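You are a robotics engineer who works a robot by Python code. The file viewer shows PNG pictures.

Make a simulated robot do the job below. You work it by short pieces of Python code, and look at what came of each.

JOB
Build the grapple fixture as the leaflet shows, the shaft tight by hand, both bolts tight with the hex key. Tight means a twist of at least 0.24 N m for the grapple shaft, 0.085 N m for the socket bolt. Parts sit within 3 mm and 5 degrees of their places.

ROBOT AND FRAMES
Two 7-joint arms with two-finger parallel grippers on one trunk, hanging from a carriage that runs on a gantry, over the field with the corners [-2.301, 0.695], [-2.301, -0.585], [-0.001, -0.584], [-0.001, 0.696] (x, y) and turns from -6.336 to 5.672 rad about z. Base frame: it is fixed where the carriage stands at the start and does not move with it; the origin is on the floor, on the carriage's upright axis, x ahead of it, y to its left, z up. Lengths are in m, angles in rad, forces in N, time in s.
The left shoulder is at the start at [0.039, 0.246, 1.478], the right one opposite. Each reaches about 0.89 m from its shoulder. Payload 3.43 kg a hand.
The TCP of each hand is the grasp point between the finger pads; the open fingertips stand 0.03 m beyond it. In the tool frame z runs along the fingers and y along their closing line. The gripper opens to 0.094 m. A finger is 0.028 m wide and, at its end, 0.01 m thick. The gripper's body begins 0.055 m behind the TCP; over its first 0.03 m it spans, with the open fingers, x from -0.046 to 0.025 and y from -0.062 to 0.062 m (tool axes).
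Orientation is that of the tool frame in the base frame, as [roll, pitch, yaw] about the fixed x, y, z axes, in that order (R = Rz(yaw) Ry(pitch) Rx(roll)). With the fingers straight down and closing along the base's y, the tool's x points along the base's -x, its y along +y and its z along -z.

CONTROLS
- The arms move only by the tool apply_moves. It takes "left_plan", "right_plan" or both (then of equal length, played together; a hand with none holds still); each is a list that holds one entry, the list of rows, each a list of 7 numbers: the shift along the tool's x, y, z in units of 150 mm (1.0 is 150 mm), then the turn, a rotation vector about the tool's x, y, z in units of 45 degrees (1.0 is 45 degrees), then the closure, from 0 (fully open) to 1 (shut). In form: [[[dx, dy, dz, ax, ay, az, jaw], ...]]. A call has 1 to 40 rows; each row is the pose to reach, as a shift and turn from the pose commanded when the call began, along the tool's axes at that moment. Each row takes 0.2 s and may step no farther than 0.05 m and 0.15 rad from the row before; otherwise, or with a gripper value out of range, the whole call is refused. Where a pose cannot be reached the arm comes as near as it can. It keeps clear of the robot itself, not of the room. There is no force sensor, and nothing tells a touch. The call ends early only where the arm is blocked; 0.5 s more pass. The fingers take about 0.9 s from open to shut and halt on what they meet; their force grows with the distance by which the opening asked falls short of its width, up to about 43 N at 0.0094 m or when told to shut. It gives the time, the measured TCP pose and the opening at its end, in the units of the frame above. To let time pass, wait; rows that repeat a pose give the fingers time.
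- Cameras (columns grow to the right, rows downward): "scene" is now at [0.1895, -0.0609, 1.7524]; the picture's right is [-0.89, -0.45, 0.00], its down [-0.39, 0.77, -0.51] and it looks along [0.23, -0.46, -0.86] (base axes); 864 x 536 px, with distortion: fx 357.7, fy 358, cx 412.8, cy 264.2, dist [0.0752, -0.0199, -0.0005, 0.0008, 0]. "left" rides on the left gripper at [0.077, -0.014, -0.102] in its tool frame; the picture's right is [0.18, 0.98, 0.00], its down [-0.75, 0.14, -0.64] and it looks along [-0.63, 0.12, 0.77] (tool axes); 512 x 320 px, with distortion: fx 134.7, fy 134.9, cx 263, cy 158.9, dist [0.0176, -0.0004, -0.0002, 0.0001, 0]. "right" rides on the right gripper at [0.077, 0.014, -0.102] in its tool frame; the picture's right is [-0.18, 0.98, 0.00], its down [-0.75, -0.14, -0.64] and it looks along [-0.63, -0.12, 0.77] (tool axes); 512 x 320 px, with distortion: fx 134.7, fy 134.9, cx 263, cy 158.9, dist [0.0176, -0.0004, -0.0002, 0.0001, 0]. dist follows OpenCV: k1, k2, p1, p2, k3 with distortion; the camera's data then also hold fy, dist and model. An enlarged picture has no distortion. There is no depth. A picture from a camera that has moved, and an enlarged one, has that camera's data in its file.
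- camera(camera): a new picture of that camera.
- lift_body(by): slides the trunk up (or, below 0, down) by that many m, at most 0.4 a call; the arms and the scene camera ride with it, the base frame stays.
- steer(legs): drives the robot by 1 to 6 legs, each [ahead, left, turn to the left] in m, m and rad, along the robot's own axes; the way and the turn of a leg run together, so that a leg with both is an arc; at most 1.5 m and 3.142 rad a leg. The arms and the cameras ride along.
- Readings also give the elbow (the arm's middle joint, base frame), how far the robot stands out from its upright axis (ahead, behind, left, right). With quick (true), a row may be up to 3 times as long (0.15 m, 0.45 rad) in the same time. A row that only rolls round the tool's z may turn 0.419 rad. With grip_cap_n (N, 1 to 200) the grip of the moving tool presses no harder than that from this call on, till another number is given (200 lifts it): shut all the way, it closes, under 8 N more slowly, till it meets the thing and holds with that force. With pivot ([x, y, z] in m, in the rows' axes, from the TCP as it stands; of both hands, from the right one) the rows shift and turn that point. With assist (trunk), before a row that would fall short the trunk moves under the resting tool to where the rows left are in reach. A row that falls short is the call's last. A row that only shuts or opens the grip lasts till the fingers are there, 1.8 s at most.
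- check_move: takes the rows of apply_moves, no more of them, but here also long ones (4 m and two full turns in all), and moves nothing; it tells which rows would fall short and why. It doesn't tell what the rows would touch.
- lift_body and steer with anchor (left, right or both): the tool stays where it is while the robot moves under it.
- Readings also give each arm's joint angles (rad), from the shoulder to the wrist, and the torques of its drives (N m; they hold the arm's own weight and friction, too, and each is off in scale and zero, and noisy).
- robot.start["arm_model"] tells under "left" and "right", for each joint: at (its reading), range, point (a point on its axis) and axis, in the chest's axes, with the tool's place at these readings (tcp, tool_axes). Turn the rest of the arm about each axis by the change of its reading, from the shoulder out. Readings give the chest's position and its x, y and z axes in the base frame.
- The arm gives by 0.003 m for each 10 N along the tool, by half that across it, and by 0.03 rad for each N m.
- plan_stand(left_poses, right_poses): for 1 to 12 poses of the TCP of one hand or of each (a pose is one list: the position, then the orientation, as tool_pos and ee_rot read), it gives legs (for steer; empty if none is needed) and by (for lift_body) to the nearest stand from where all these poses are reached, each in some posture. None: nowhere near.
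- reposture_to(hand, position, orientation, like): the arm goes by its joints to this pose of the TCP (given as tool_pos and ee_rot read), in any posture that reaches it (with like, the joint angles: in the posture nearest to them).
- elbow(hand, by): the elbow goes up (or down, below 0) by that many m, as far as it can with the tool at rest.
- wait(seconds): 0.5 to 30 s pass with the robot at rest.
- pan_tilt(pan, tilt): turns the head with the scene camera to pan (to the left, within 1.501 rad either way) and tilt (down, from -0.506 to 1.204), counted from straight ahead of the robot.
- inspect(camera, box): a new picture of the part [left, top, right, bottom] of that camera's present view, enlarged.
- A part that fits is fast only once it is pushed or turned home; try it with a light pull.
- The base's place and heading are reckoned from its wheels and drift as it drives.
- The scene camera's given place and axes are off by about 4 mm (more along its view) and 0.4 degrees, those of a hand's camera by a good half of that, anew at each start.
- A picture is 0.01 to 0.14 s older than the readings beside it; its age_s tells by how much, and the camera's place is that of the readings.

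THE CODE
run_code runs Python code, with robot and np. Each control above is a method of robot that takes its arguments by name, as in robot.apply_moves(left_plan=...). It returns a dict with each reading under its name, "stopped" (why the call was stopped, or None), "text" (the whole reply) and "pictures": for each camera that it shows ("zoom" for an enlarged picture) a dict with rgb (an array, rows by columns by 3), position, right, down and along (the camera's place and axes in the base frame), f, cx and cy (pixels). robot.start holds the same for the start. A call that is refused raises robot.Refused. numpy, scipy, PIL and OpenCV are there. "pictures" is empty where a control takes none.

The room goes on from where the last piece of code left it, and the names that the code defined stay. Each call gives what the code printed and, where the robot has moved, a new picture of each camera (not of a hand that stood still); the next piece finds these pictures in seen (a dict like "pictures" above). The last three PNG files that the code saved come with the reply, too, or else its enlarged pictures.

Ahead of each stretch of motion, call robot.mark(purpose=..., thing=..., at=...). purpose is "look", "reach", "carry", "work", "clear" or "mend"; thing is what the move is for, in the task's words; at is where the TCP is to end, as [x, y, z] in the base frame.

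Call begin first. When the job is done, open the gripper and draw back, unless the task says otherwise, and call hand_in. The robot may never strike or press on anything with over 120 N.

Request:
begin()

```text
The code runs in /workdir/runs/start0.
time_s: 0.0
left_tool_pos: [0.534, -0.0195, 1.145]
left_ee_rot: [3.142, 0.001, -3.141]
left_finger_gap: 0.0941
left_joint angles: [0.576, -0.234, -0.51, 1.374, 0.236, -1.993, 0.333]
left_joint torques: [18.16, -7.0, 0.35, 8.83, 0.02, 0.06, -0.08]
left_elbow: [0.2402, 0.1537, 1.2194]
right_tool_pos: [0.3156, -0.3398, 1.152]
right_ee_rot: [-3.141, 0.001, 3.141]
right_finger_gap: 0.0939
right_joint angles: [-0.745, 2.155, 0.281, 2.354, -0.892, -0.054, 2.637]
right_joint torques: [11.63, 7.71, 5.77, 0.57, -0.08, 0.18, -0.01]
right_elbow: [0.192, -0.5218, 1.6017]
trunk travel left (down, up): [-0.631, 0.15]
robot x, y, heading: [-0.004, -0.0021, -0.006]
stands out: [0.585, 0.094, 0.315, 0.608]
chest position: [-0.0013, -0.0004, 1.4774]
chest axes: [[1.0, 0.0, 0.0], [0.0, 1.0, 0.0], [0.0, 0.0, 1.0]]
head pan, tilt: [-1.105, 1.033]
at 0 s; pictures: scene, right, left
```

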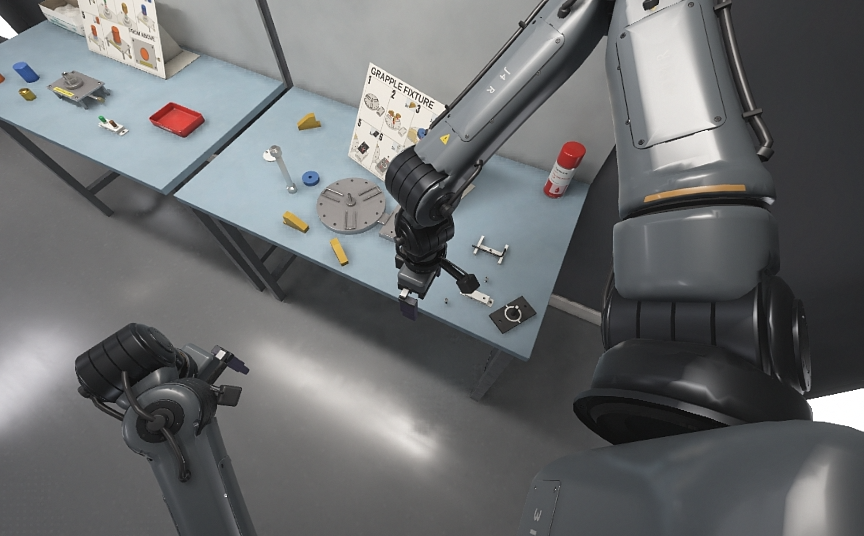

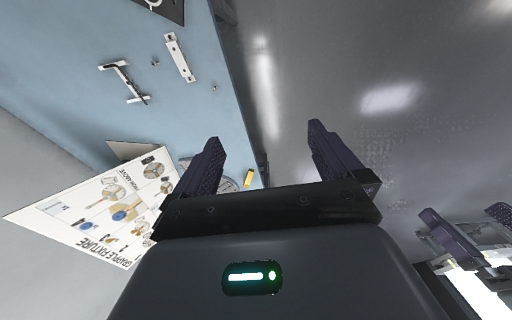

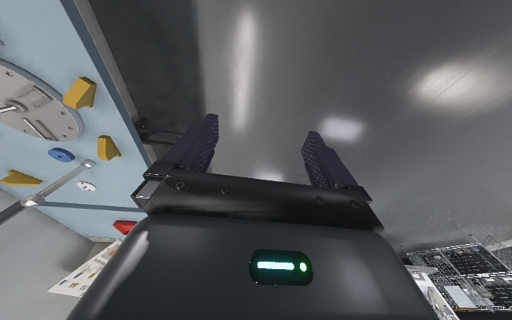

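```python
import numpy as np, cv2, os
from PIL import Image
print(robot.start.keys())
print(robot.start['text'])
print(robot.start['arm_model'])
for k,p in robot.start['pictures'].items():
    print(k,{a:b for a,b in p.items() if a!='rgb'})
r=robot.inspect(camera='scene',box=[330,50,490,190])
print(r['text'])
r2=robot.inspect(camera='scene',box=[240,100,420,280])
r3=robot.inspect(camera='scene',box=[420,210,560,350])
for i,x in enumerate([r,r2,r3]):
    Image.fromarray(x['pictures']['zoom']['rgb']).save(f'z{i}.png')
    print({a:b for a,b in x['pictures']['zoom'].items() if a!='rgb'}, x['pictures']['zoom']['rgb'].shape)
```

```text
dict_keys(['stopped', 'text', 'time_s', 'left_tool_pos', 'left_ee_rot', 'left_finger_gap', 'left_joint angles', 'left_joint torques', 'left_elbow', 'right_tool_pos', 'right_ee_rot', 'right_finger_gap', 'right_joint angles', 'right_joint torques', 'right_elbow', 'trunk travel left (down, up)', 'robot x, y, heading', 'stands out', 'chest position', 'chest axes', 'head pan, tilt', 'pictures', 'arm_model'])
time_s: 0.0
left_tool_pos: [0.534, -0.0195, 1.145]
left_ee_rot: [3.142, 0.001, -3.141]
left_finger_gap: 0.0941
left_joint angles: [0.576, -0.234, -0.51, 1.374, 0.236, -1.993, 0.333]
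left_joint torques: [18.16, -7.0, 0.35, 8.83, 0.02, 0.06, -0.08]
left_elbow: [0.2402, 0.1537, 1.2194]
right_tool_pos: [0.3156, -0.3398, 1.152]
right_ee_rot: [-3.141, 0.001, 3.141]
right_finger_gap: 0.0939
right_joint angles: [-0.745, 2.155, 0.281, 2.354, -0.892, -0.054, 2.637]
right_joint torques: [11.63, 7.71, 5.77, 0.57, -0.08, 0.18, -0.01]
right_elbow: [0.192, -0.5218, 1.6017]
trunk travel left (down, up): [-0.631, 0.15]
robot x, y, heading: [-0.004, -0.0021, -0.006]
stands out: [0.585, 0.094, 0.315, 0.608]
chest position: [-0.0013, -0.0004, 1.4774]
chest axes: [[1.0, 0.0, 0.0], [0.0, 1.0, 0.0], [0.0, 0.0, 1.0]]
head pan, tilt: [-1.105, 1.033]
{'left': {'at': [0.57561, -0.23422, -0.50964, 1.37323, 0.23544, -1.99334, 0.33388], 'range': [[-1.15192, 2.96706], [-0.40143, 2.56563], [-2.56563, 2.56563], [0.03491, 2.51327], [-1.46608, 1.46608], [-2.00713, 2.00713], [-3.00197, 3.00197]], 'point': [[0.04, 0.1732, 0.0], [0.04, 0.2462, 0.0], [0.0938, 0.2226, -0.0829], [0.2404, 0.1527, -0.2586], [0.468, 0.0039, -0.1742], [0.5354, -0.0194, -0.1421], [0.5354, -0.0194, -0.1971]], 'axis': [[0.0, -1.0, 0.0], [0.8388, 0.0, 0.5444], [-0.5295, 0.2321, 0.8159], [-0.5195, -0.8491, -0.0956], [-0.3877, 0.1345, 0.9119], [-0.3276, -0.9448, 0.0001], [-0.0002, 0.0001, 1.0]], 'slides': [False, False, False, False, False, False, False], 'tcp': [0.5354, -0.0195, -0.3321], 'tool_axes': [[-1.0, 0.0, -0.0002], [0.0, 1.0, -0.0001], [0.0002, -0.0001, -1.0]]}, 'right': {'at': [-0.74595, 2.15461, 0.281, 2.35358, -0.89169, -0.05341, 2.63667], 'range': [[-1.15192, 2.96706], [-0.40143, 2.56563], [-2.56563, 2.56563], [0.03491, 2.51327], [-1.46608, 1.46608], [-2.00713, 2.00713], [-3.00197, 3.00197]], 'point': [[0.04, -0.1732, 0.0], [0.04, -0.2462, 0.0], [0.078, -0.331, 0.0412], [0.1937, -0.5241, 0.1221], [0.3195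, -0.342, -0.0571], [0.3158, -0.34, -0.1352], [0.3158, -0.34, -0.1902]], 'axis': [[0.0, -1.0, 0.0], [-0.7344, 0.0, 0.6787], [0.3741, -0.8343, 0.4048], [0.3405, 0.5296, 0.7769], [0.8736, -0.4837, -0.0531], [0.4844, 0.8749, -0.0003], [0.0001, -0.0004, -1.0]], 'slides': [False, False, False, False, False, False, False], 'tcp': [0.3158, -0.3401, -0.3252], 'tool_axes': [[-1.0, 0.0007, -0.0001], [0.0007, 1.0, -0.0004], [0.0001, -0.0004, -1.0]]}}
scene {'position': array([ 0.1895, -0.0609,  1.7524]), 'right': array([-0.8936, -0.4488,  0.    ]), 'down': array([-0.3856,  0.7677, -0.5119]), 'along': array([ 0.2298, -0.4574, -0.859 ]), 'f': 357.7, 'cx': 412.8, 'cy': 264.2, 'fy': 358.0, 'dist': array([ 0.0752, -0.0199, -0.0005,  0.0008,  0.    ]), 'model': 'radial', 'age_s': 0.046}
right {'position': array([ 0.2381, -0.3252,  1.2531]), 'right': array([1.822e-01, 9.833e-01, 4.000e-04]), 'down': array([ 0.7533, -0.1399,  0.6427]), 'along': array([ 0.632 , -0.1167, -0.7661]), 'f': 134.7, 'cx': 263.0, 'cy': 158.9, 'fy': 134.9, 'dist': array([ 0.0176, -0.0004, -0.0002,  0.0001,  0.    ]), 'model': 'radial', 'age_s': 0.036}
left {'position': array([ 0.4553, -0.0329,  1.2474]), 'right': array([-0.1829,  0.9831, -0.001 ]), 'down': array([0.7536, 0.1409, 0.6421]), 'along': array([ 0.6314,  0.1168, -0.7666]), 'f': 134.7, 'cx': 263.0, 'cy': 158.9, 'fy': 134.9, 'dist': array([ 0.0176, -0.0004, -0.0002,  0.0001,  0.    ]), 'model': 'radial', 'age_s': 0.049}
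3.97 times; it has an f, cx and cy of its own
{'position': array([ 0.1895, -0.0609,  1.7524]), 'right': array([-0.8936, -0.4488,  0.    ]), 'down': array([-0.3856,  0.7677, -0.5119]), 'along': array([ 0.2298, -0.4574, -0.859 ]), 'f': 1420.9, 'cx': 442.9, 'cy': 829.8, 'age_s': 0.046} (538, 864, 3)
{'position': array([ 0.1895, -0.0609,  1.7524]), 'right': array([-0.8936, -0.4488,  0.    ]), 'down': array([-0.3856,  0.7677, -0.5119]), 'along': array([ 0.2298, -0.4574, -0.859 ]), 'f': 1084.2, 'cx': 679.0, 'cy': 489.7, 'age_s': 0.046} (538, 864, 3)
{'position': array([ 0.1895, -0.0609,  1.7524]), 'right': array([-0.8936, -0.4488,  0.    ]), 'down': array([-0.3856,  0.7677, -0.5119]), 'along': array([ 0.2298, -0.4574, -0.859 ]), 'f': 1379.2, 'cx': 138.0, 'cy': 208.3, 'age_s': 0.046} (538, 864, 3)
at 0 s; pictures: z0.png, z1.png, z2.png
```

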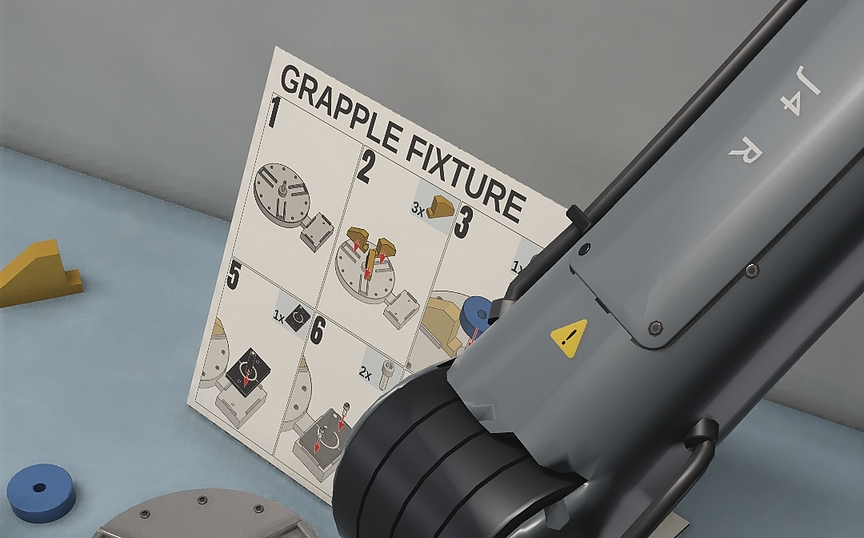

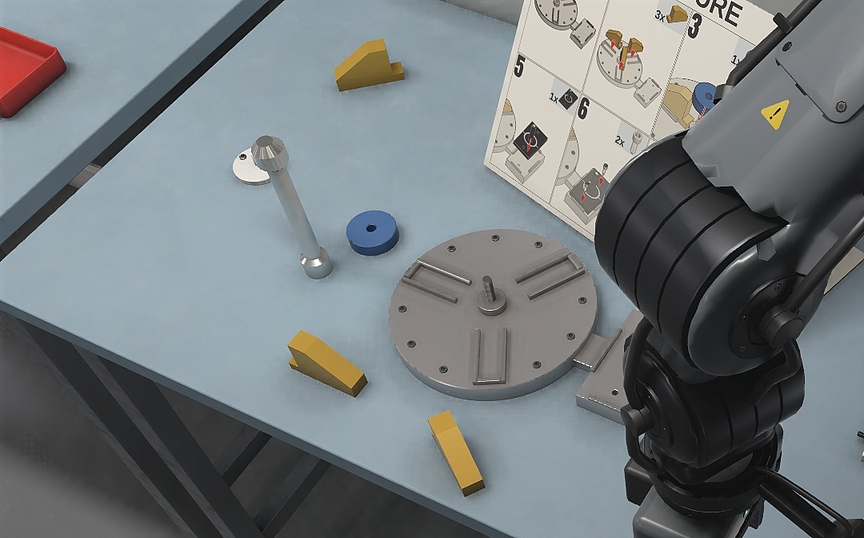

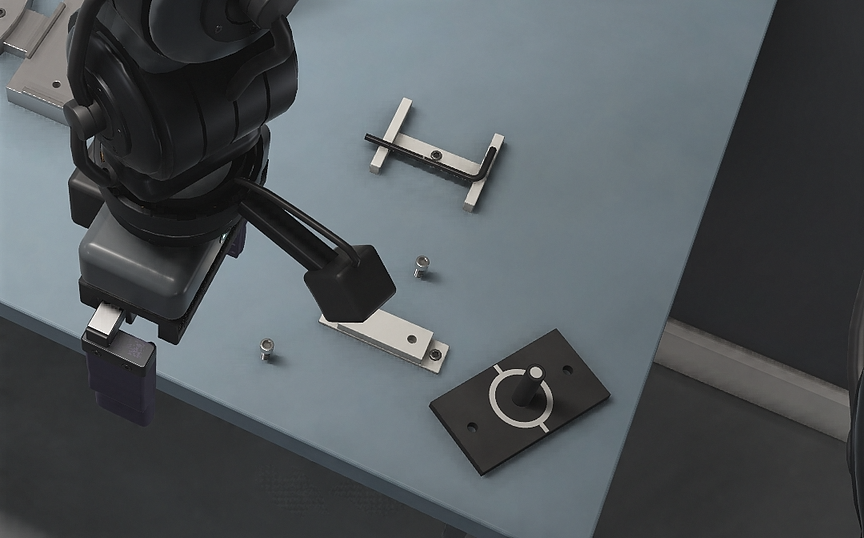

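```python
r=robot.inspect(camera='right',box=[0,130,200,280])
print(r['text'])
im=r['pictures']['zoom']['rgb']
Image.fromarray(im[::-1,::-1]).save('z0.png')
r=robot.inspect(camera='right',box=[80,0,240,120])
Image.fromarray(r['pictures']['zoom']['rgb']).save('z1.png')
r=robot.inspect(camera='left',box=[0,50,160,230])
Image.fromarray(r['pictures']['zoom']['rgb']).save('z2.png')
```

```text
2.17 times; it has an f, cx and cy of its own
at 0 s; pictures: z0.png, z1.png, z2.png
```

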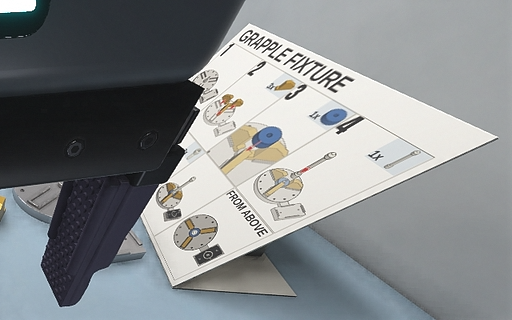

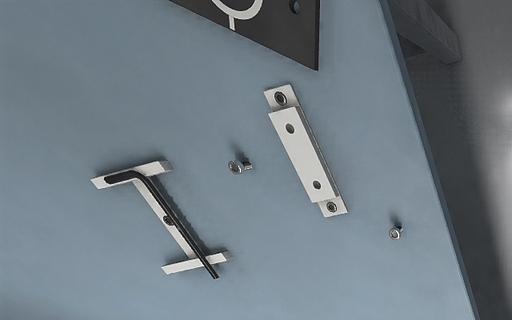

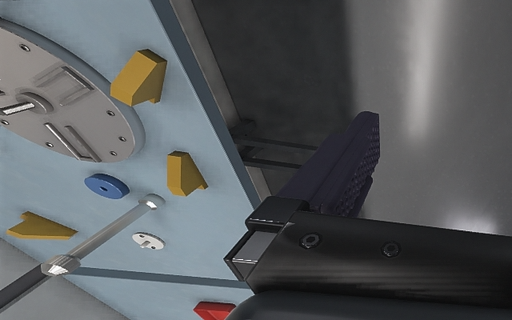

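```python
from scipy.spatial.transform import Rotation as Rot
def ray(p,u,v):
    f=p['f']; fy=p.get('fy',f)
    if 'dist' in p and p['dist'] is not None:
        K=np.array([[f,0,p['cx']],[0,fy,p['cy']],[0,0,1.]])
        xy=cv2.undistortPoints(np.array([[[u,v]]],float),K,np.array(p['dist']))[0,0]
    else:
        xy=np.array([(u-p['cx'])/f,(v-p['cy'])/fy])
    d=xy[0]*np.array(p['right'])+xy[1]*np.array(p['down'])+np.array(p['along'])
    return np.array(p['position']),d/np.linalg.norm(d)
def onz(p,u,v,z):
    o,d=ray(p,u,v); return o+d*(z-o[2])/d[2]
def proj(p,X):
    X=np.atleast_2d(np.array(X,float))-np.array(p['position'])
    c=np.stack([X@np.array(p['right']),X@np.array(p['down']),X@np.array(p['along'])],1)
    f=p['f']; fy=p.get('fy',f)
    K=np.array([[f,0,p['cx']],[0,fy,p['cy']],[0,0,1.]])
    d=np.array(p['dist']) if 'dist' in p and p['dist'] is not None else np.zeros(5)
    return cv2.projectPoints(c,np.zeros(3),np.zeros(3),K,d)[0][:,0]
def tri(obs):
    A=np.zeros((3,3));b=np.zeros(3);rs=[]
    for p,u,v in obs:
        o,d=ray(p,u,v);M=np.eye(3)-np.outer(d,d);A+=M;b+=M@o;rs.append((o,M))
    X=np.linalg.solve(A,b)
    return X,[round(float(np.linalg.norm(M@(X-o))),4) for o,M in rs]
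def zoom(cam,box,name=None,up=1,rot=False):
    r=robot.inspect(camera=cam,box=[int(round(b)) for b in box]); p=r['pictures']['zoom']
    if name:
        im=Image.fromarray(p['rgb'][::-1,::-1] if rot else p['rgb'])
        if up!=1: im=im.resize((int(im.width*up),int(im.height*up)),Image.LANCZOS)
        im.save(name)
    return p
np.set_printoptions(precision=4,suppress=True)
S0=robot.start['pictures']
a=zoom('right',[10,170,110,250],'z0.png',2,True)
b=zoom('right',[80,140,175,215],'z1.png',2,True)
c=zoom('scene',[345,70,445,170],'z2.png',1.5)
```

```text
at 0 s; pictures: z0.png, z1.png, z2.png
```

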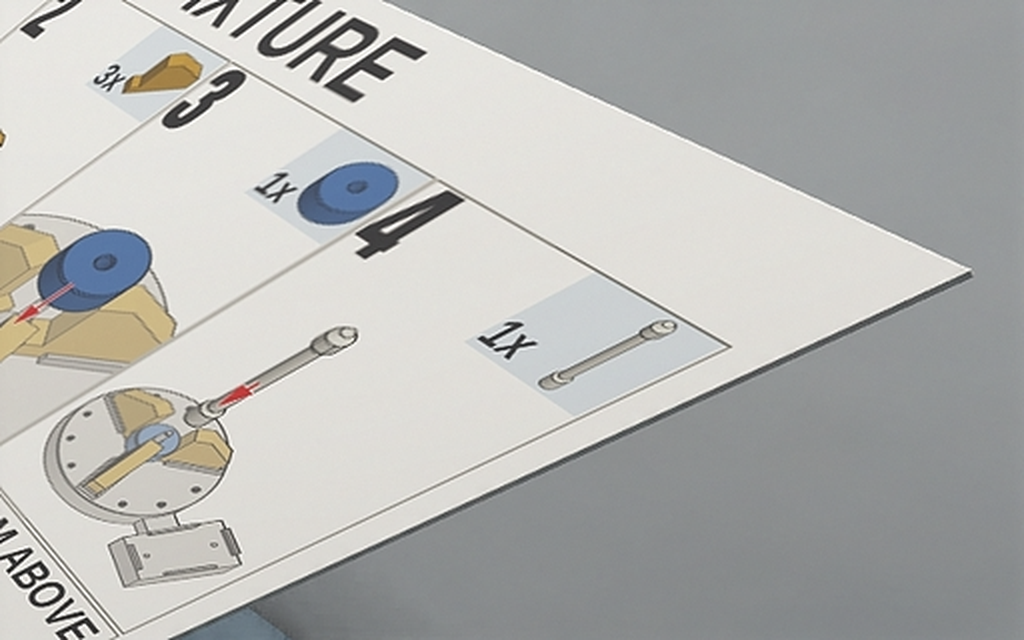

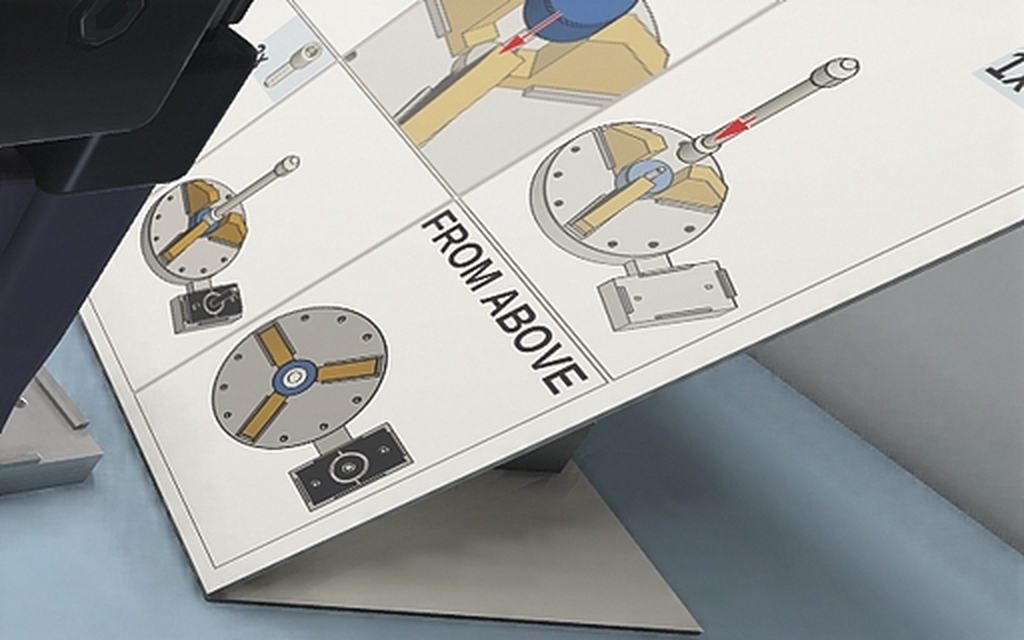

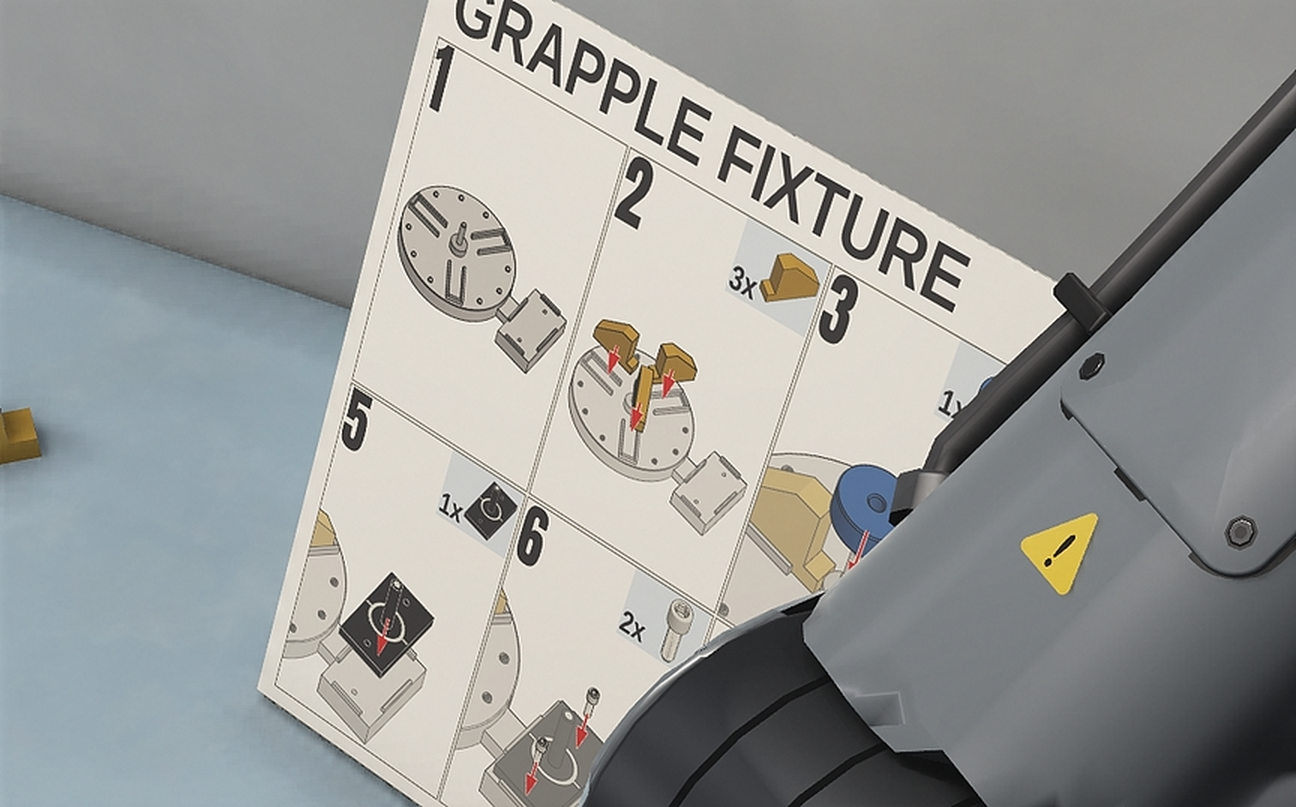

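```python
a=zoom('scene',[435,255,525,311],'z0.png',1.5)
b=zoom('scene',[450,225,540,281],'z1.png',1.5)
c=zoom('scene',[245,140,335,196],'z2.png',1.5)
for x in (a,b,c): print(x['f'],x['cx'],x['cy'])
```

```text
3443.2 -210.4 88.4
3438.4 -351.9 375.9
3457.8 1602.0 1185.2
at 0 s; pictures: z0.png, z1.png, z2.png
```

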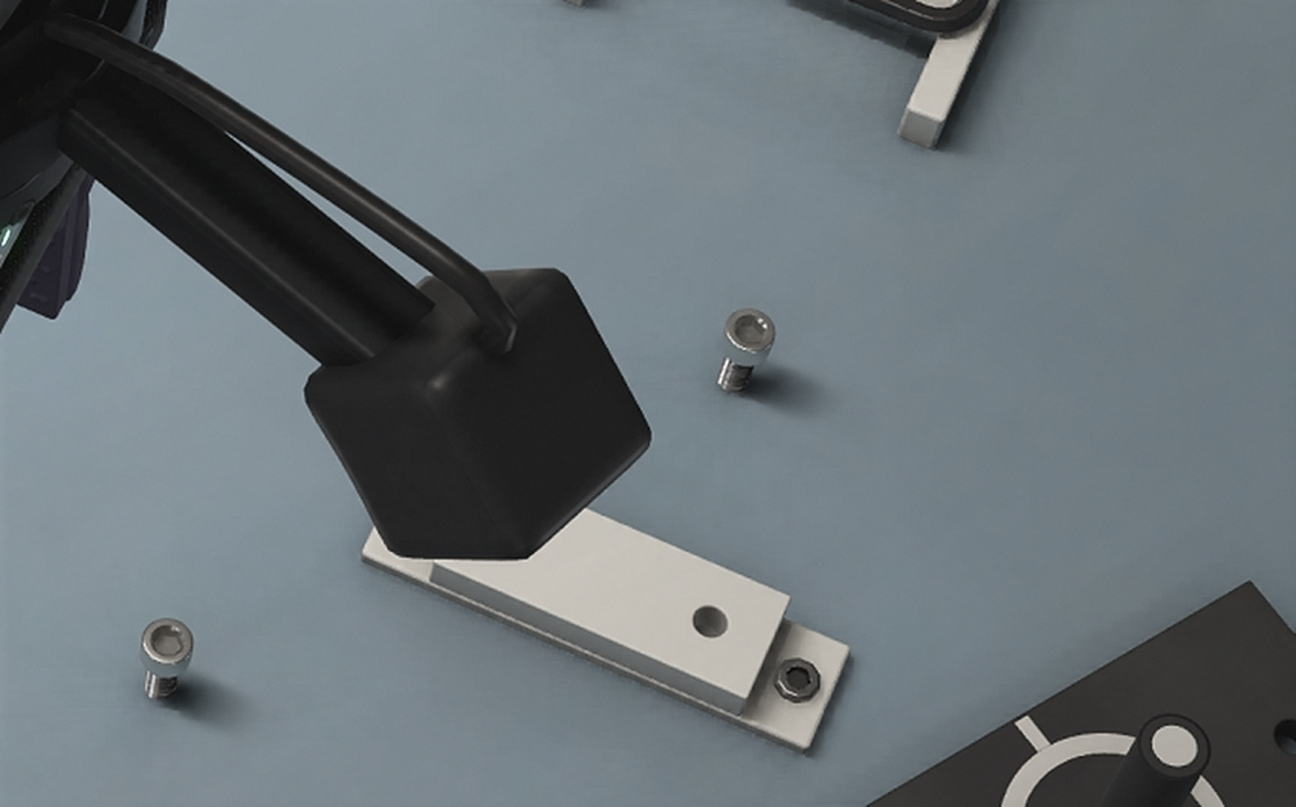

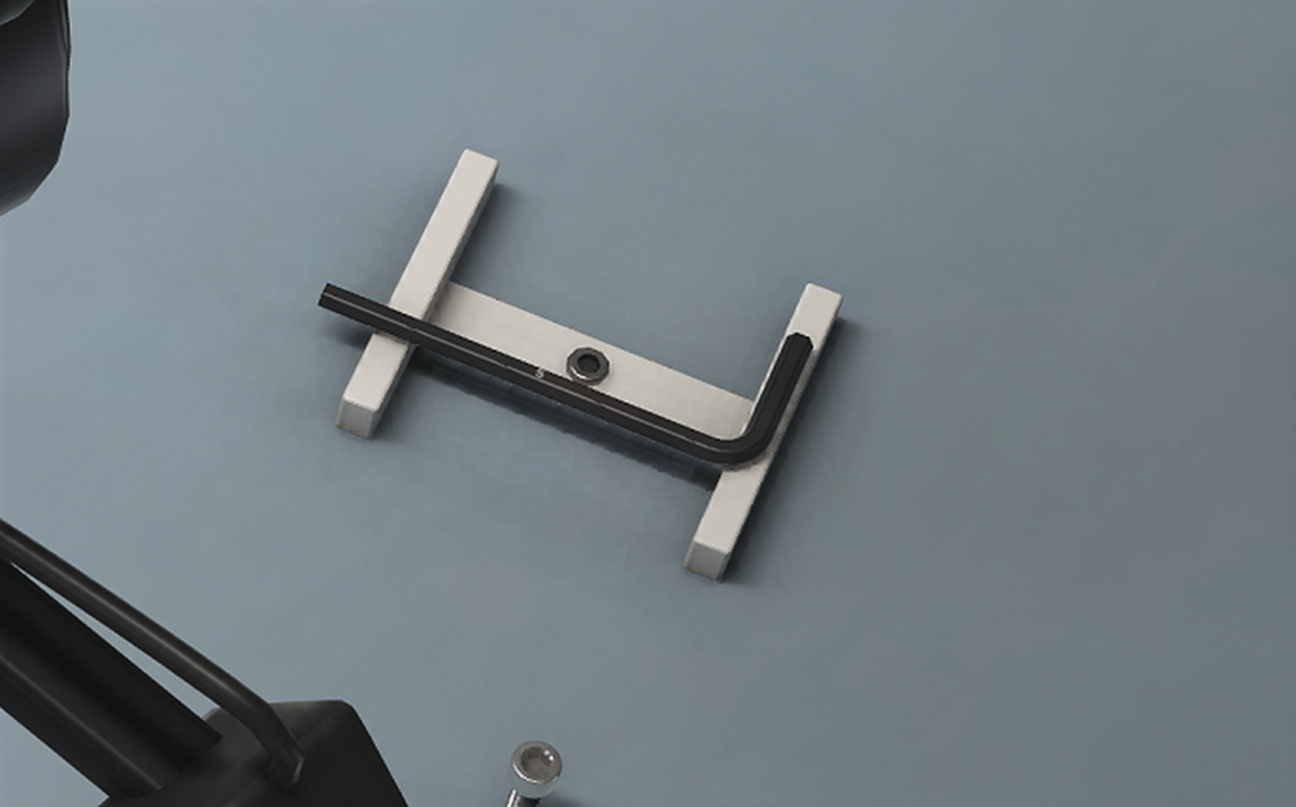

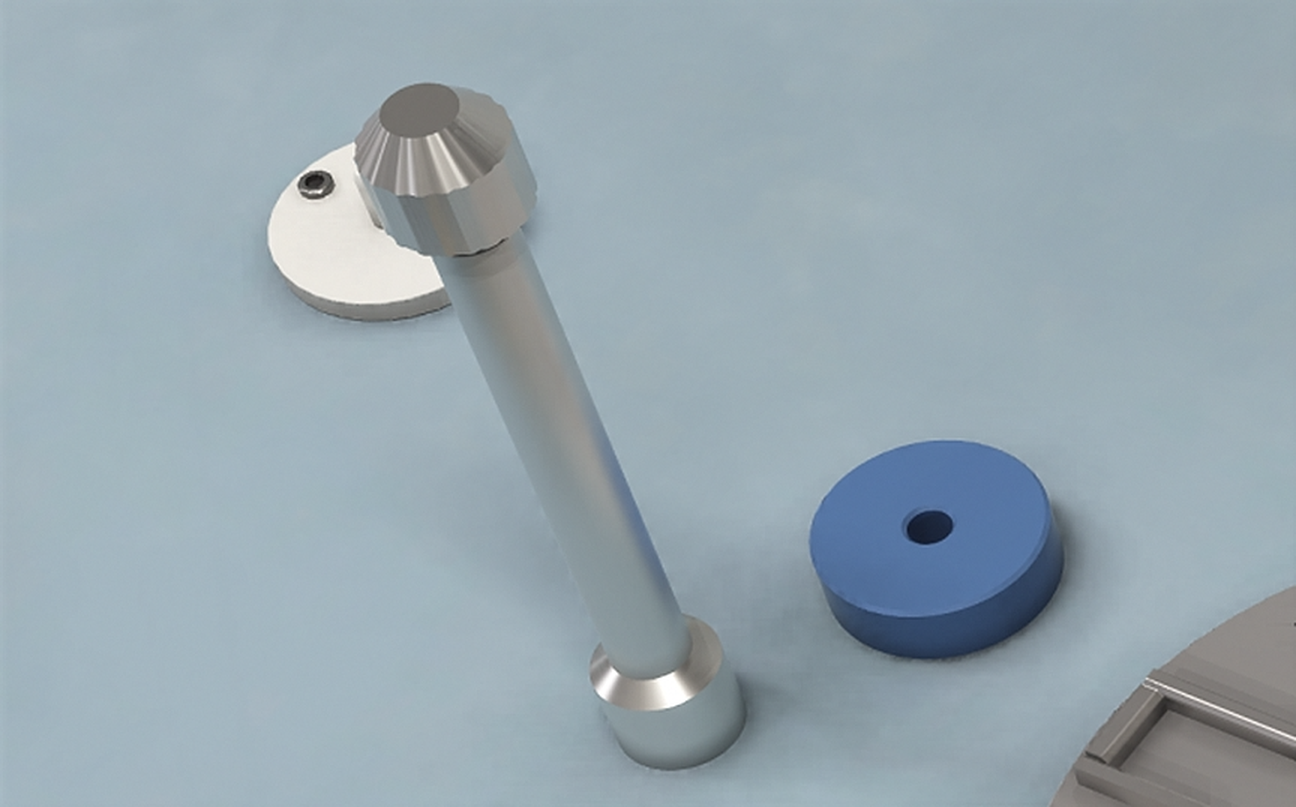

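```python
SA,SB,SC=a,b,c
RA=zoom('right',[140,25,230,100],'z0.png',2)
RB=zoom('right',[85,50,175,110],'z1.png',2)
LA=zoom('left',[20,120,130,210],'z2.png',2)
```

```text
at 0 s; pictures: z0.png, z1.png, z2.png
```

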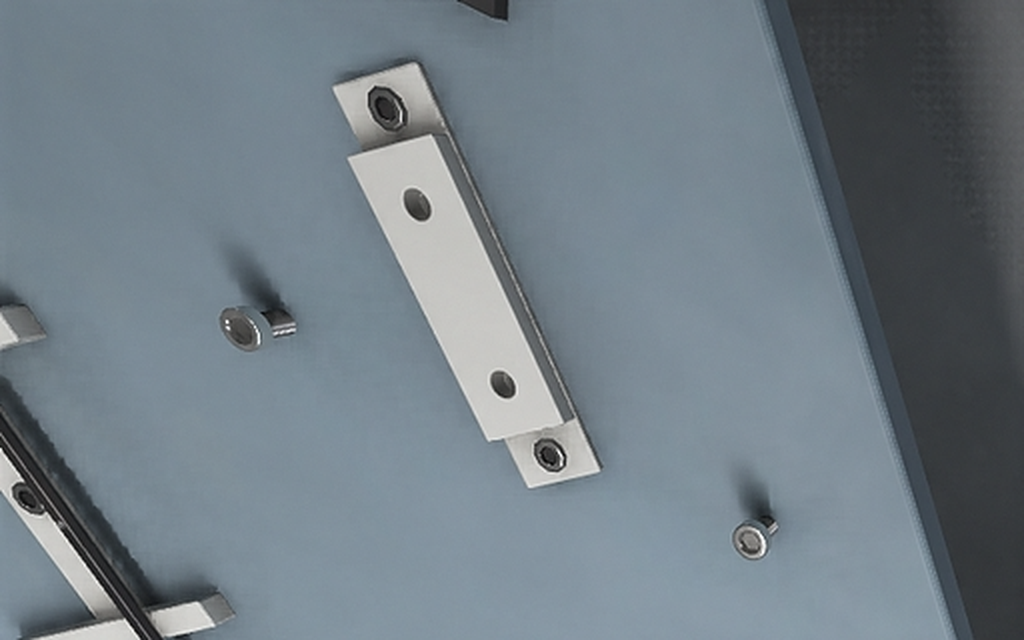

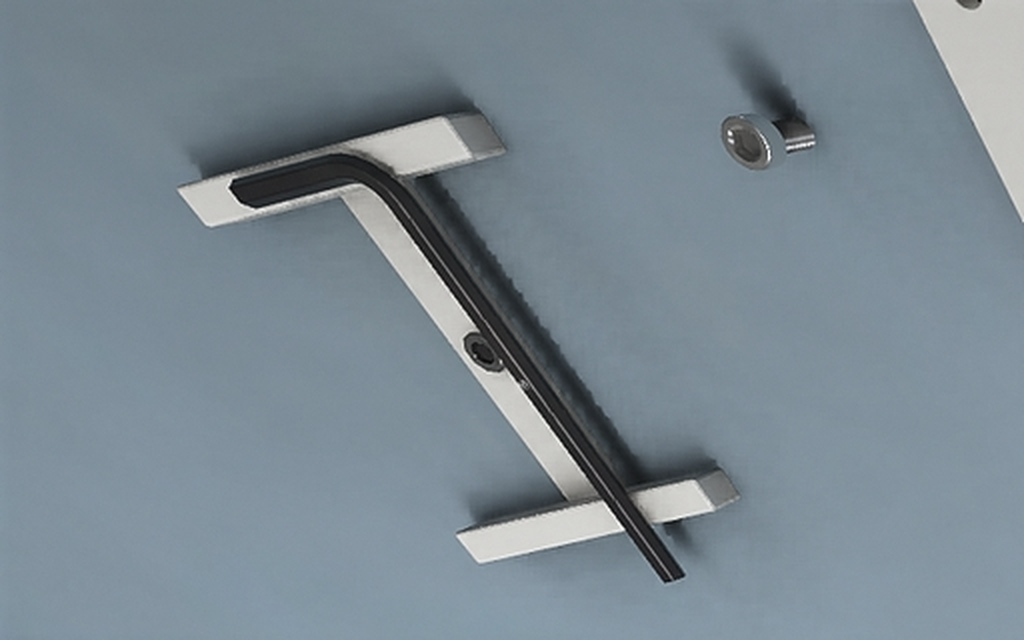

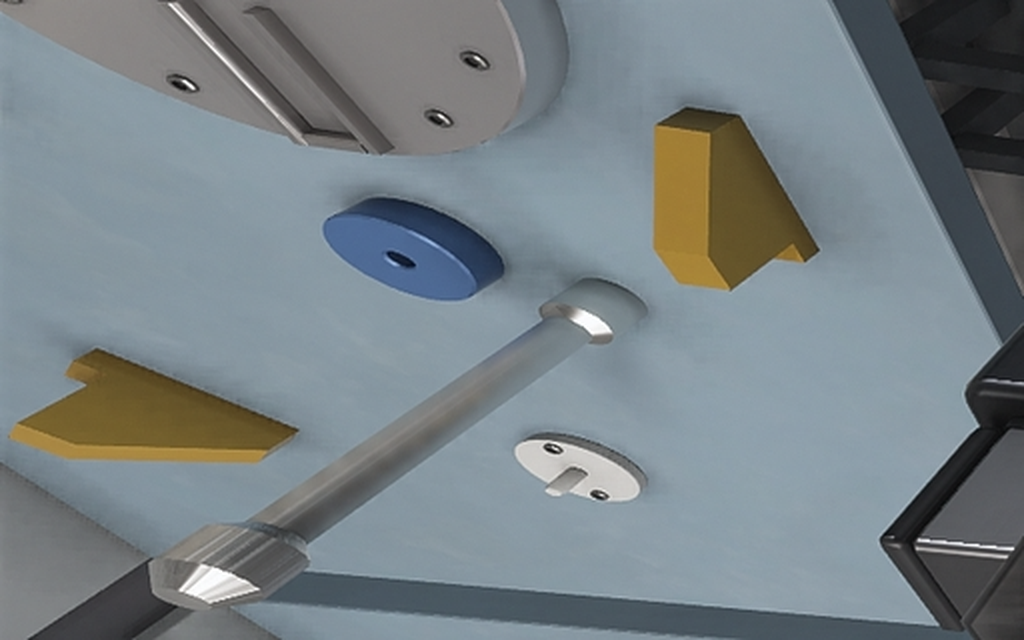

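```python
def U(p,u,v,s): return (p,(u+.5)/s-.5,(v+.5)/s-.5)
print('rackhole',tri([U(SA,709,621,1.5),U(RA,417,204,2)]))
print('rackcorner',tri([U(SA,808,749,1.5),U(RA,416,62,2)]))
print('boltA top',tri([U(SA,750,329,1.5),U(RA,238,328,2)]))
print('boltA bot',tri([U(SA,733,381,1.5),U(RA,290,322,2)]))
print('boltB top',tri([U(SA,167,639,1.5),U(RA,750,540,2)]))
print('key long end',tri([U(SB,324,295,1.5),U(RB,673,577,2)]))
print('key short end',tri([U(SB,801,340,1.5),U(RB,237,193,2)]))
print('rest corner bot',tri([U(SB,721,580,1.5),U(RB,481,113,2)]))
print('rest corner top',tri([U(SB,728,550,1.5),U(RB,444,117,2)]))
print('collar hole',tri([U(SC,928,526,1.5),U(LA,399,260,2)]))
print('shaft top',tri([U(SC,419,110,1.5),U(LA,178,597,2)]))
print('disc screw',tri([U(SC,315,181,1.5),U(LA,599,495,2)]))
```

```text
rackhole (array([ 0.2066, -0.5484,  0.8141]), [0.0022, 0.0022])
rackcorner (array([ 0.1795, -0.5271,  0.8217]), [0.0024, 0.0024])
boltA top (array([ 0.2233, -0.6227,  0.806 ]), [0.0008, 0.0008])
boltA bot (array([ 0.2236, -0.6433,  0.7468]), [0.0002, 0.0002])
boltB top (array([ 0.2874, -0.4398,  0.9413]), [0.0011, 0.0011])
key long end (array([ 0.3029, -0.6714,  0.8617]), [0.004, 0.004])
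key short end (array([ 0.2099, -0.7182,  0.8473]), [0.0029, 0.0029])
rest corner bot (array([ 0.2049, -0.6817,  0.807 ]), [0.0023, 0.0023])
rest corner top (array([ 0.2055, -0.6779,  0.8239]), [0.0019, 0.0019])
collar hole (array([ 0.8874, -0.6816,  0.8662]), [0.0021, 0.0021])
shaft top (array([ 0.9135, -0.6132,  1.032 ]), [0.0019, 0.0019])
disc screw (array([ 1.0978, -0.7157,  0.8566]), [0.0031, 0.0031])
at 0 s; pictures: none, as the robot has not moved
```

```python
sc=S0['scene']
for n,(u,v,z) in dict(cornerFR=(528,359,.85),cornerFL=(174,195,.85),cornerBR=(590,183,.85),cornerBL=(295,86,.85),base=(351,204,.87),cam1=(309,122,.87),cam2=(295,220,.87),cam3=(339,250,.87),collar=(311,177,.866),shaft=(292,188,.85),pad=(392,228,.87),plate=(513,314,.855),boltA=(487,279,.87),boltB=(446,300,.87),key=(489,249,.865),leafL=(348,154,.85),leafT=(370,63,1.12),can=(555,190,.85)).items():
    print(n,onz(sc,u,v,z))
def ps(l=None,r=None):
    kw={}
    if l is not None: kw['left_poses']=l
    if r is not None: kw['right_poses']=r
    try:
        x=robot.plan_stand(**kw); return x['text']
    except Exception as e: return str(e)
for P in ([0.97,-0.87,0.88],[0.887,-0.68,0.87],[0.91,-0.61,1.0],[0.73,-0.68,0.9],[0.22,-0.6,0.88]):
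    for yaw in (np.pi,np.pi/2):
        print(P,yaw,'L',ps(l=[P+[np.pi,0,yaw]]))
        print(P,yaw,'R',ps(r=[P+[np.pi,0,yaw]]))
```

```text
cornerFR [ 0.0484 -0.4237  0.85  ]
cornerFL [ 1.2327 -0.4277  0.85  ]
cornerBR [ 0.0466 -1.0847  0.85  ]
cornerBL [ 1.2325 -1.0759  0.85  ]
base [ 0.7009 -0.6414  0.87  ]
cam1 [ 1.0407 -0.9032  0.87  ]
cam2 [ 0.8199 -0.5094  0.87  ]
cam3 [ 0.6407 -0.4769  0.87  ]
collar [ 0.8821 -0.6827  0.866 ]
shaft [ 0.9217 -0.6243  0.85  ]
pad [ 0.54   -0.6171  0.87  ]
plate [ 0.1201 -0.5205  0.855 ]
boltA [ 0.2188 -0.5808  0.87  ]
boltB [ 0.2947 -0.4704  0.87  ]
key [ 0.2494 -0.6809  0.865 ]
leafL [ 0.8416 -0.8452  0.85  ]
leafT [ 0.7879 -0.9661  1.12  ]
can [ 0.14   -1.0056  0.85  ]
[0.97, -0.87, 0.88] 3.141592653589793 L legs: None
by: None
[0.97, -0.87, 0.88] 3.141592653589793 R legs: None
by: None
[0.97, -0.87, 0.88] 1.5707963267948966 L legs: None
by: None
[0.97, -0.87, 0.88] 1.5707963267948966 R legs: None
by: None
[0.887, -0.68, 0.87] 3.141592653589793 L legs: [[0.0, -0.5812, 0.0], [0.0, 0.0, -1.571]]
by: -0.4
[0.887, -0.68, 0.87] 3.141592653589793 R legs: [[0.0, -0.525, 0.0], [0.0, 0.0, 1.047]]
by: -0.4
[0.887, -0.68, 0.87] 1.5707963267948966 L legs: [[0.0, -0.5812, 0.0], [0.0, 0.0, -1.571]]
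by: -0.4
[0.887, -0.68, 0.87] 1.5707963267948966 R legs: [[0.0, -0.525, 0.0], [0.0, 0.0, 1.047]]
by: -0.4
[0.91, -0.61, 1.0] 3.141592653589793 L legs: [[0.0, -0.525, 0.0], [0.0, 0.0, -1.571]]
by: -0.3
[0.91, -0.61, 1.0] 3.141592653589793 R legs: None
by: None
[0.91, -0.61, 1.0] 1.5707963267948966 L legs: [[0.0, -0.525, 0.0], [0.0, 0.0, -1.571]]
by: -0.3
[0.91, -0.61, 1.0] 1.5707963267948966 R legs: None
by: None
[0.73, -0.68, 0.9] 3.141592653589793 L legs: [[0.0, -0.525, 0.0], [0.0, 0.0, -1.047]]
by: -0.3
[0.73, -0.68, 0.9] 3.141592653589793 R legs: [[0.0, -0.375, 0.0], [0.0, 0.0, 1.047]]
by: -0.3
[0.73, -0.68, 0.9] 1.5707963267948966 L legs: [[0.0, -0.525, 0.0], [0.0, 0.0, -1.047]]
by: -0.3
[0.73, -0.68, 0.9] 1.5707963267948966 R legs: [[0.0, -0.375, 0.0], [0.0, 0.0, 1.047]]
by: -0.3
[0.22, -0.6, 0.88] 3.141592653589793 L legs: [[0.0, -0.45, 0.0]]
by: -0.1
[0.22, -0.6, 0.88] 3.141592653589793 R legs: []
by: -0.1
[0.22, -0.6, 0.88] 1.5707963267948966 L legs: [[0.0, -0.45, 0.0]]
by: -0.1
[0.22, -0.6, 0.88] 1.5707963267948966 R legs: []
by: -0.1
at 0 s; pictures: scene
```

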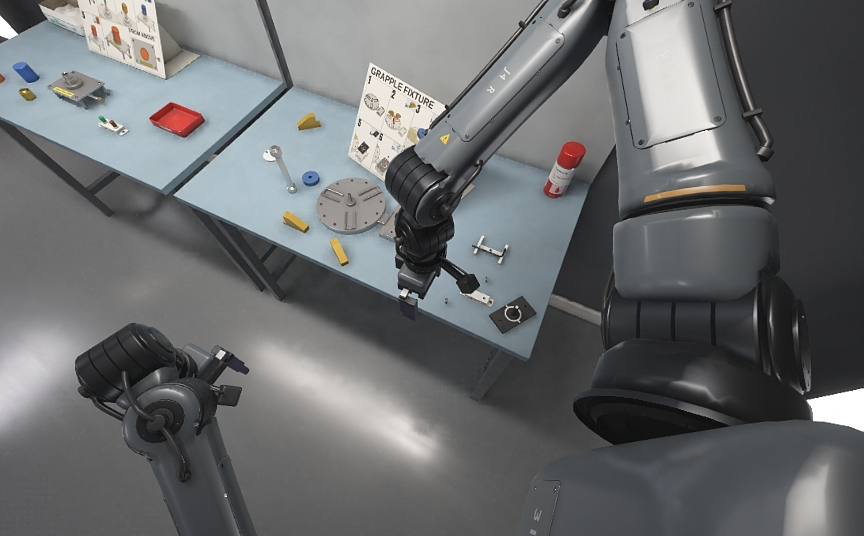

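```python
C1=zoom('scene',[280,104,340,140],'z0.png',1.5)
C23=zoom('scene',[270,205,370,267],'z1.png',1.5)
BS=zoom('scene',[310,170,420,245],'z2.png',1.5)
```

```text
at 0 s; pictures: z0.png, z1.png, z2.png
```

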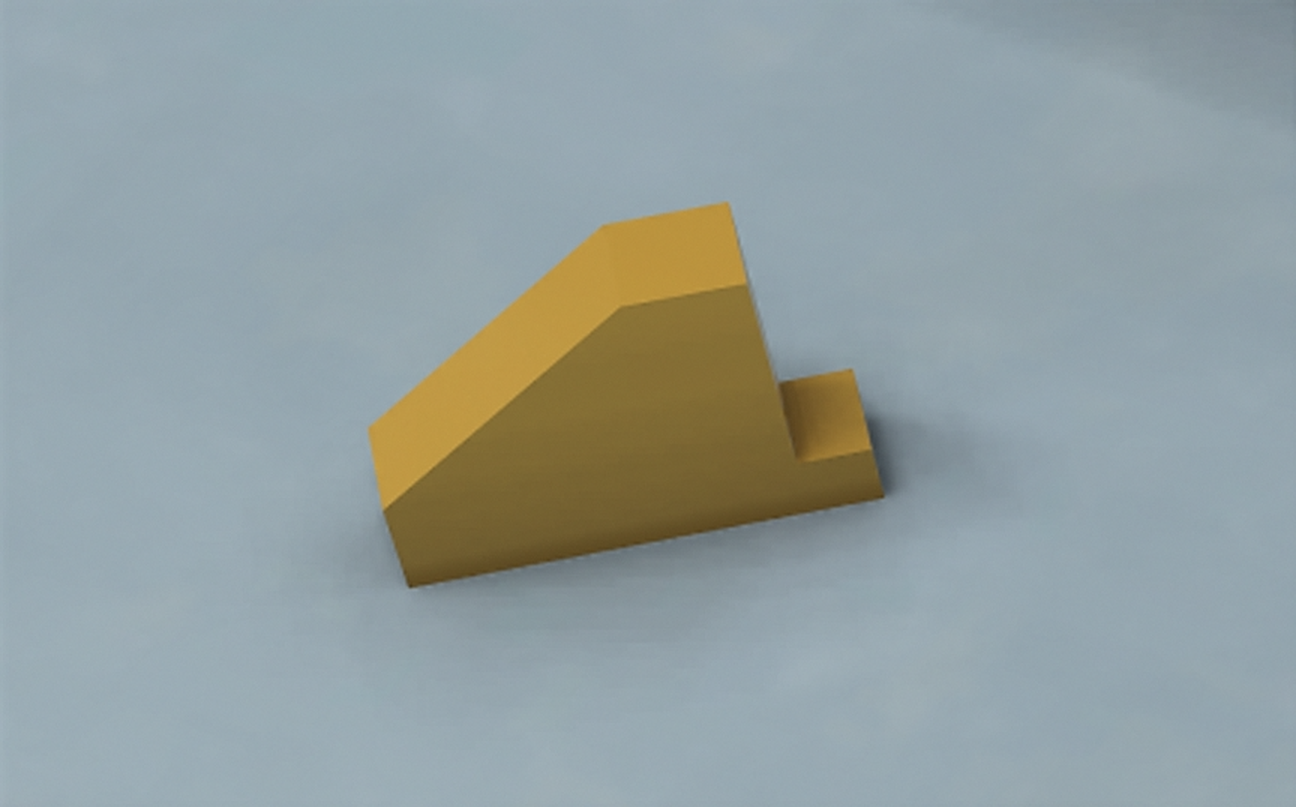

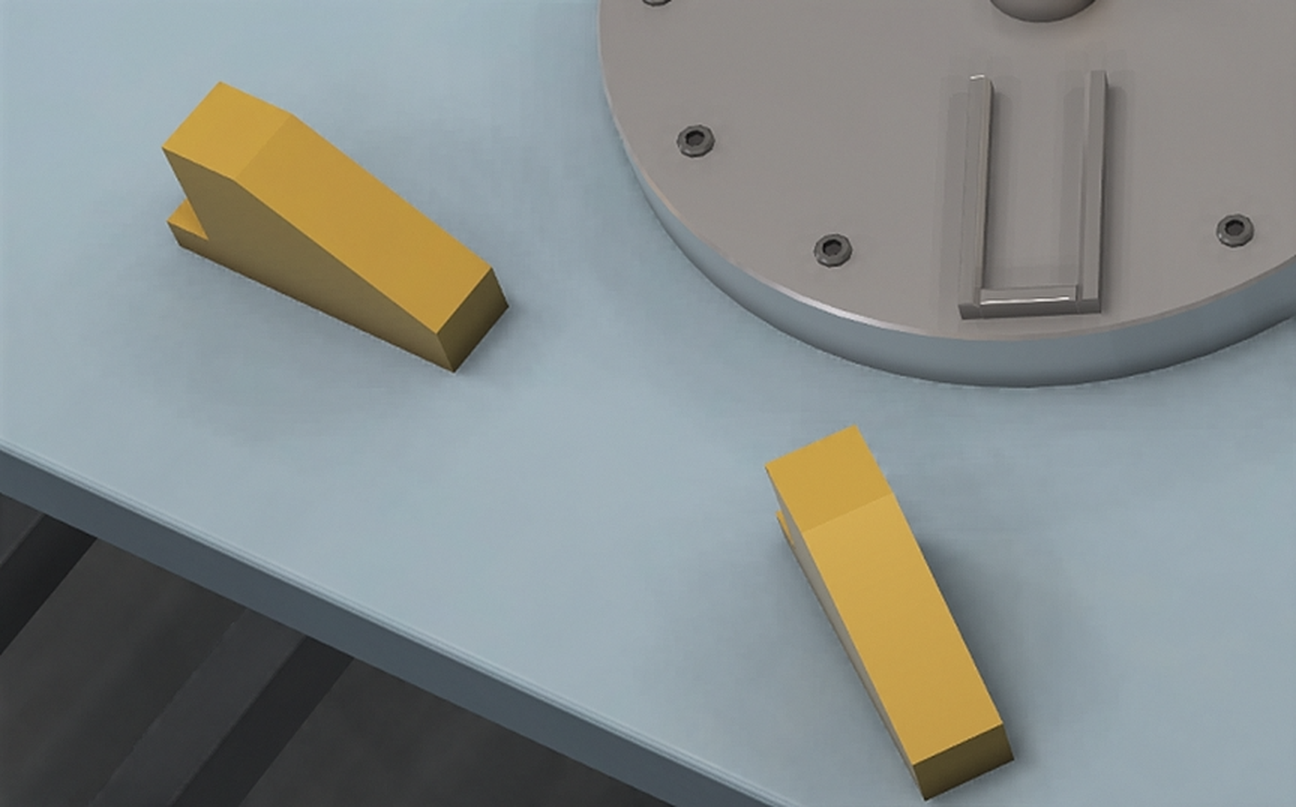

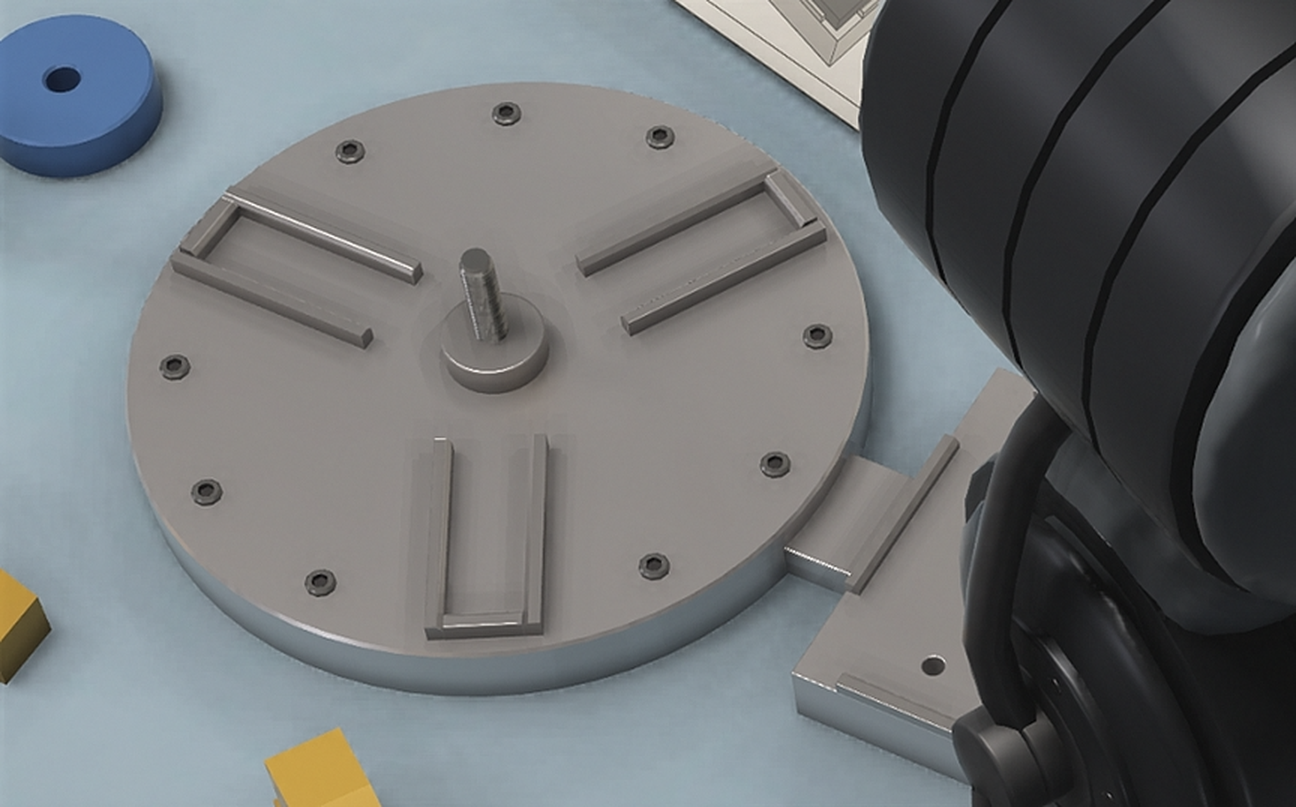

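```python
print(tri([U(C1,884,496,1.5),U(LA,97,349,2)]))
print(tri([U(C1,411,587,1.5),U(LA,299,431,2)]))
print(tri([U(C1,746,284,1.5),U(LA,18,424,2)]))
print(tri([U(C1,622,306,1.5),U(LA,75,445,2)]))
print('cam2',tri([U(C23,454,372,1.5),U(LA,738,115,2)]))
print('cam2',tri([U(C23,508,306,1.5),U(LA,687,108,2)]))
print('cam2',tri([U(C23,163,148,1.5),U(LA,729,290,2)]))
print('screw',tri([U(BS,175,364,1.5),U(LA,438,118,2)]))
print('screw',tri([U(BS,206,489,1.5),U(LA,473,60,2)]))
print('screw',tri([U(BS,350,150,1.5),U(LA,182,83,2)]))
AM=robot.start['arm_model']
def fk(side,q,full=False):
    m=AM[side]; T=np.eye(4); pts=[];axs=[]
    for i in range(7):
        a=np.array(m['axis'][i]);a=a/np.linalg.norm(a);p=np.array(m['point'][i])
        pts.append(T[:3,:3]@p+T[:3,3]);axs.append(T[:3,:3]@a)
        R=Rot.from_rotvec(a*(q[i]-m['at'][i])).as_matrix()
        M=np.eye(4);M[:3,:3]=R;M[:3,3]=p-R@p
        T=T@M
    P=T[:3,:3]@np.array(m['tcp'])+T[:3,3]
    R=T[:3,:3]@np.array(m['tool_axes']).T
    return (P,R,np.array(pts),np.array(axs)) if full else (P,R)
for s in ('left','right'):
    P,R,pts,axs=fk(s,np.zeros(7),True)
    print(s,P,R,pts,axs,sep='\n')
```

```text
(array([ 1.0079, -0.9203,  0.8521]), [0.0031, 0.0031])
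(array([ 1.0673, -0.8643,  0.8521]), [0.0035, 0.0035])
(array([ 1.017 , -0.9104,  0.8982]), [0.0032, 0.0032])
(array([ 1.0316, -0.896 ,  0.8985]), [0.003, 0.003])
cam2 (array([ 0.7793, -0.4924,  0.8473]), [0.0016, 0.0016])
cam2 (array([ 0.7798, -0.5147,  0.8466]), [0.0018, 0.0018])
cam2 (array([ 0.8468, -0.4917,  0.895 ]), [0.0022, 0.0022])
screw (array([ 0.7883, -0.6001,  0.8687]), [0.0014, 0.0014])
screw (array([ 0.7533, -0.565 ,  0.8688]), [0.001, 0.001])
screw (array([ 0.7871, -0.6939,  0.8705]), [0.0014, 0.0014])
left
[ 0.0401  0.2461 -0.89  ]
[[-1.      0.0001  0.0001]
 [ 0.0001  1.     -0.    ]
 [-0.0001 -0.     -1.    ]]
[[ 0.04    0.1732  0.    ]
 [ 0.04    0.2462  0.    ]
 [ 0.04    0.2462 -0.1016]
 [ 0.0713  0.2462 -0.3388]
 [ 0.0401  0.2461 -0.6218]
 [ 0.0401  0.2462 -0.7   ]
 [ 0.0401  0.2462 -0.755 ]]
[[ 0.     -1.      0.    ]
 [ 1.      0.      0.0001]
 [-0.      0.      1.    ]
 [ 0.0001 -1.      0.    ]
 [ 1.      0.      0.0002]
 [ 0.0001 -1.      0.0001]
 [-0.0001  0.      1.    ]]
right
[ 0.0399 -0.2463 -0.8901]
[[-1.     -0.0002 -0.    ]
 [-0.0002  1.      0.0001]
 [ 0.      0.0001 -1.    ]]
[[ 0.04   -0.1732  0.    ]
 [ 0.04   -0.2462  0.    ]
 [ 0.0399 -0.2462 -0.1016]
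 [ 0.0712 -0.2462 -0.3388]
 [ 0.0399 -0.2463 -0.6218]
 [ 0.0399 -0.2462 -0.7001]
 [ 0.0399 -0.2462 -0.7551]]
[[ 0.     -1.      0.    ]
 [-1.      0.      0.0001]
 [-0.0001 -0.     -1.    ]
 [ 0.0001 -1.     -0.    ]
 [-1.     -0.0001  0.    ]
 [ 0.0001 -1.     -0.0001]
 [-0.      0.0001 -1.    ]]
at 0 s; pictures: none, as the robot has not moved
```

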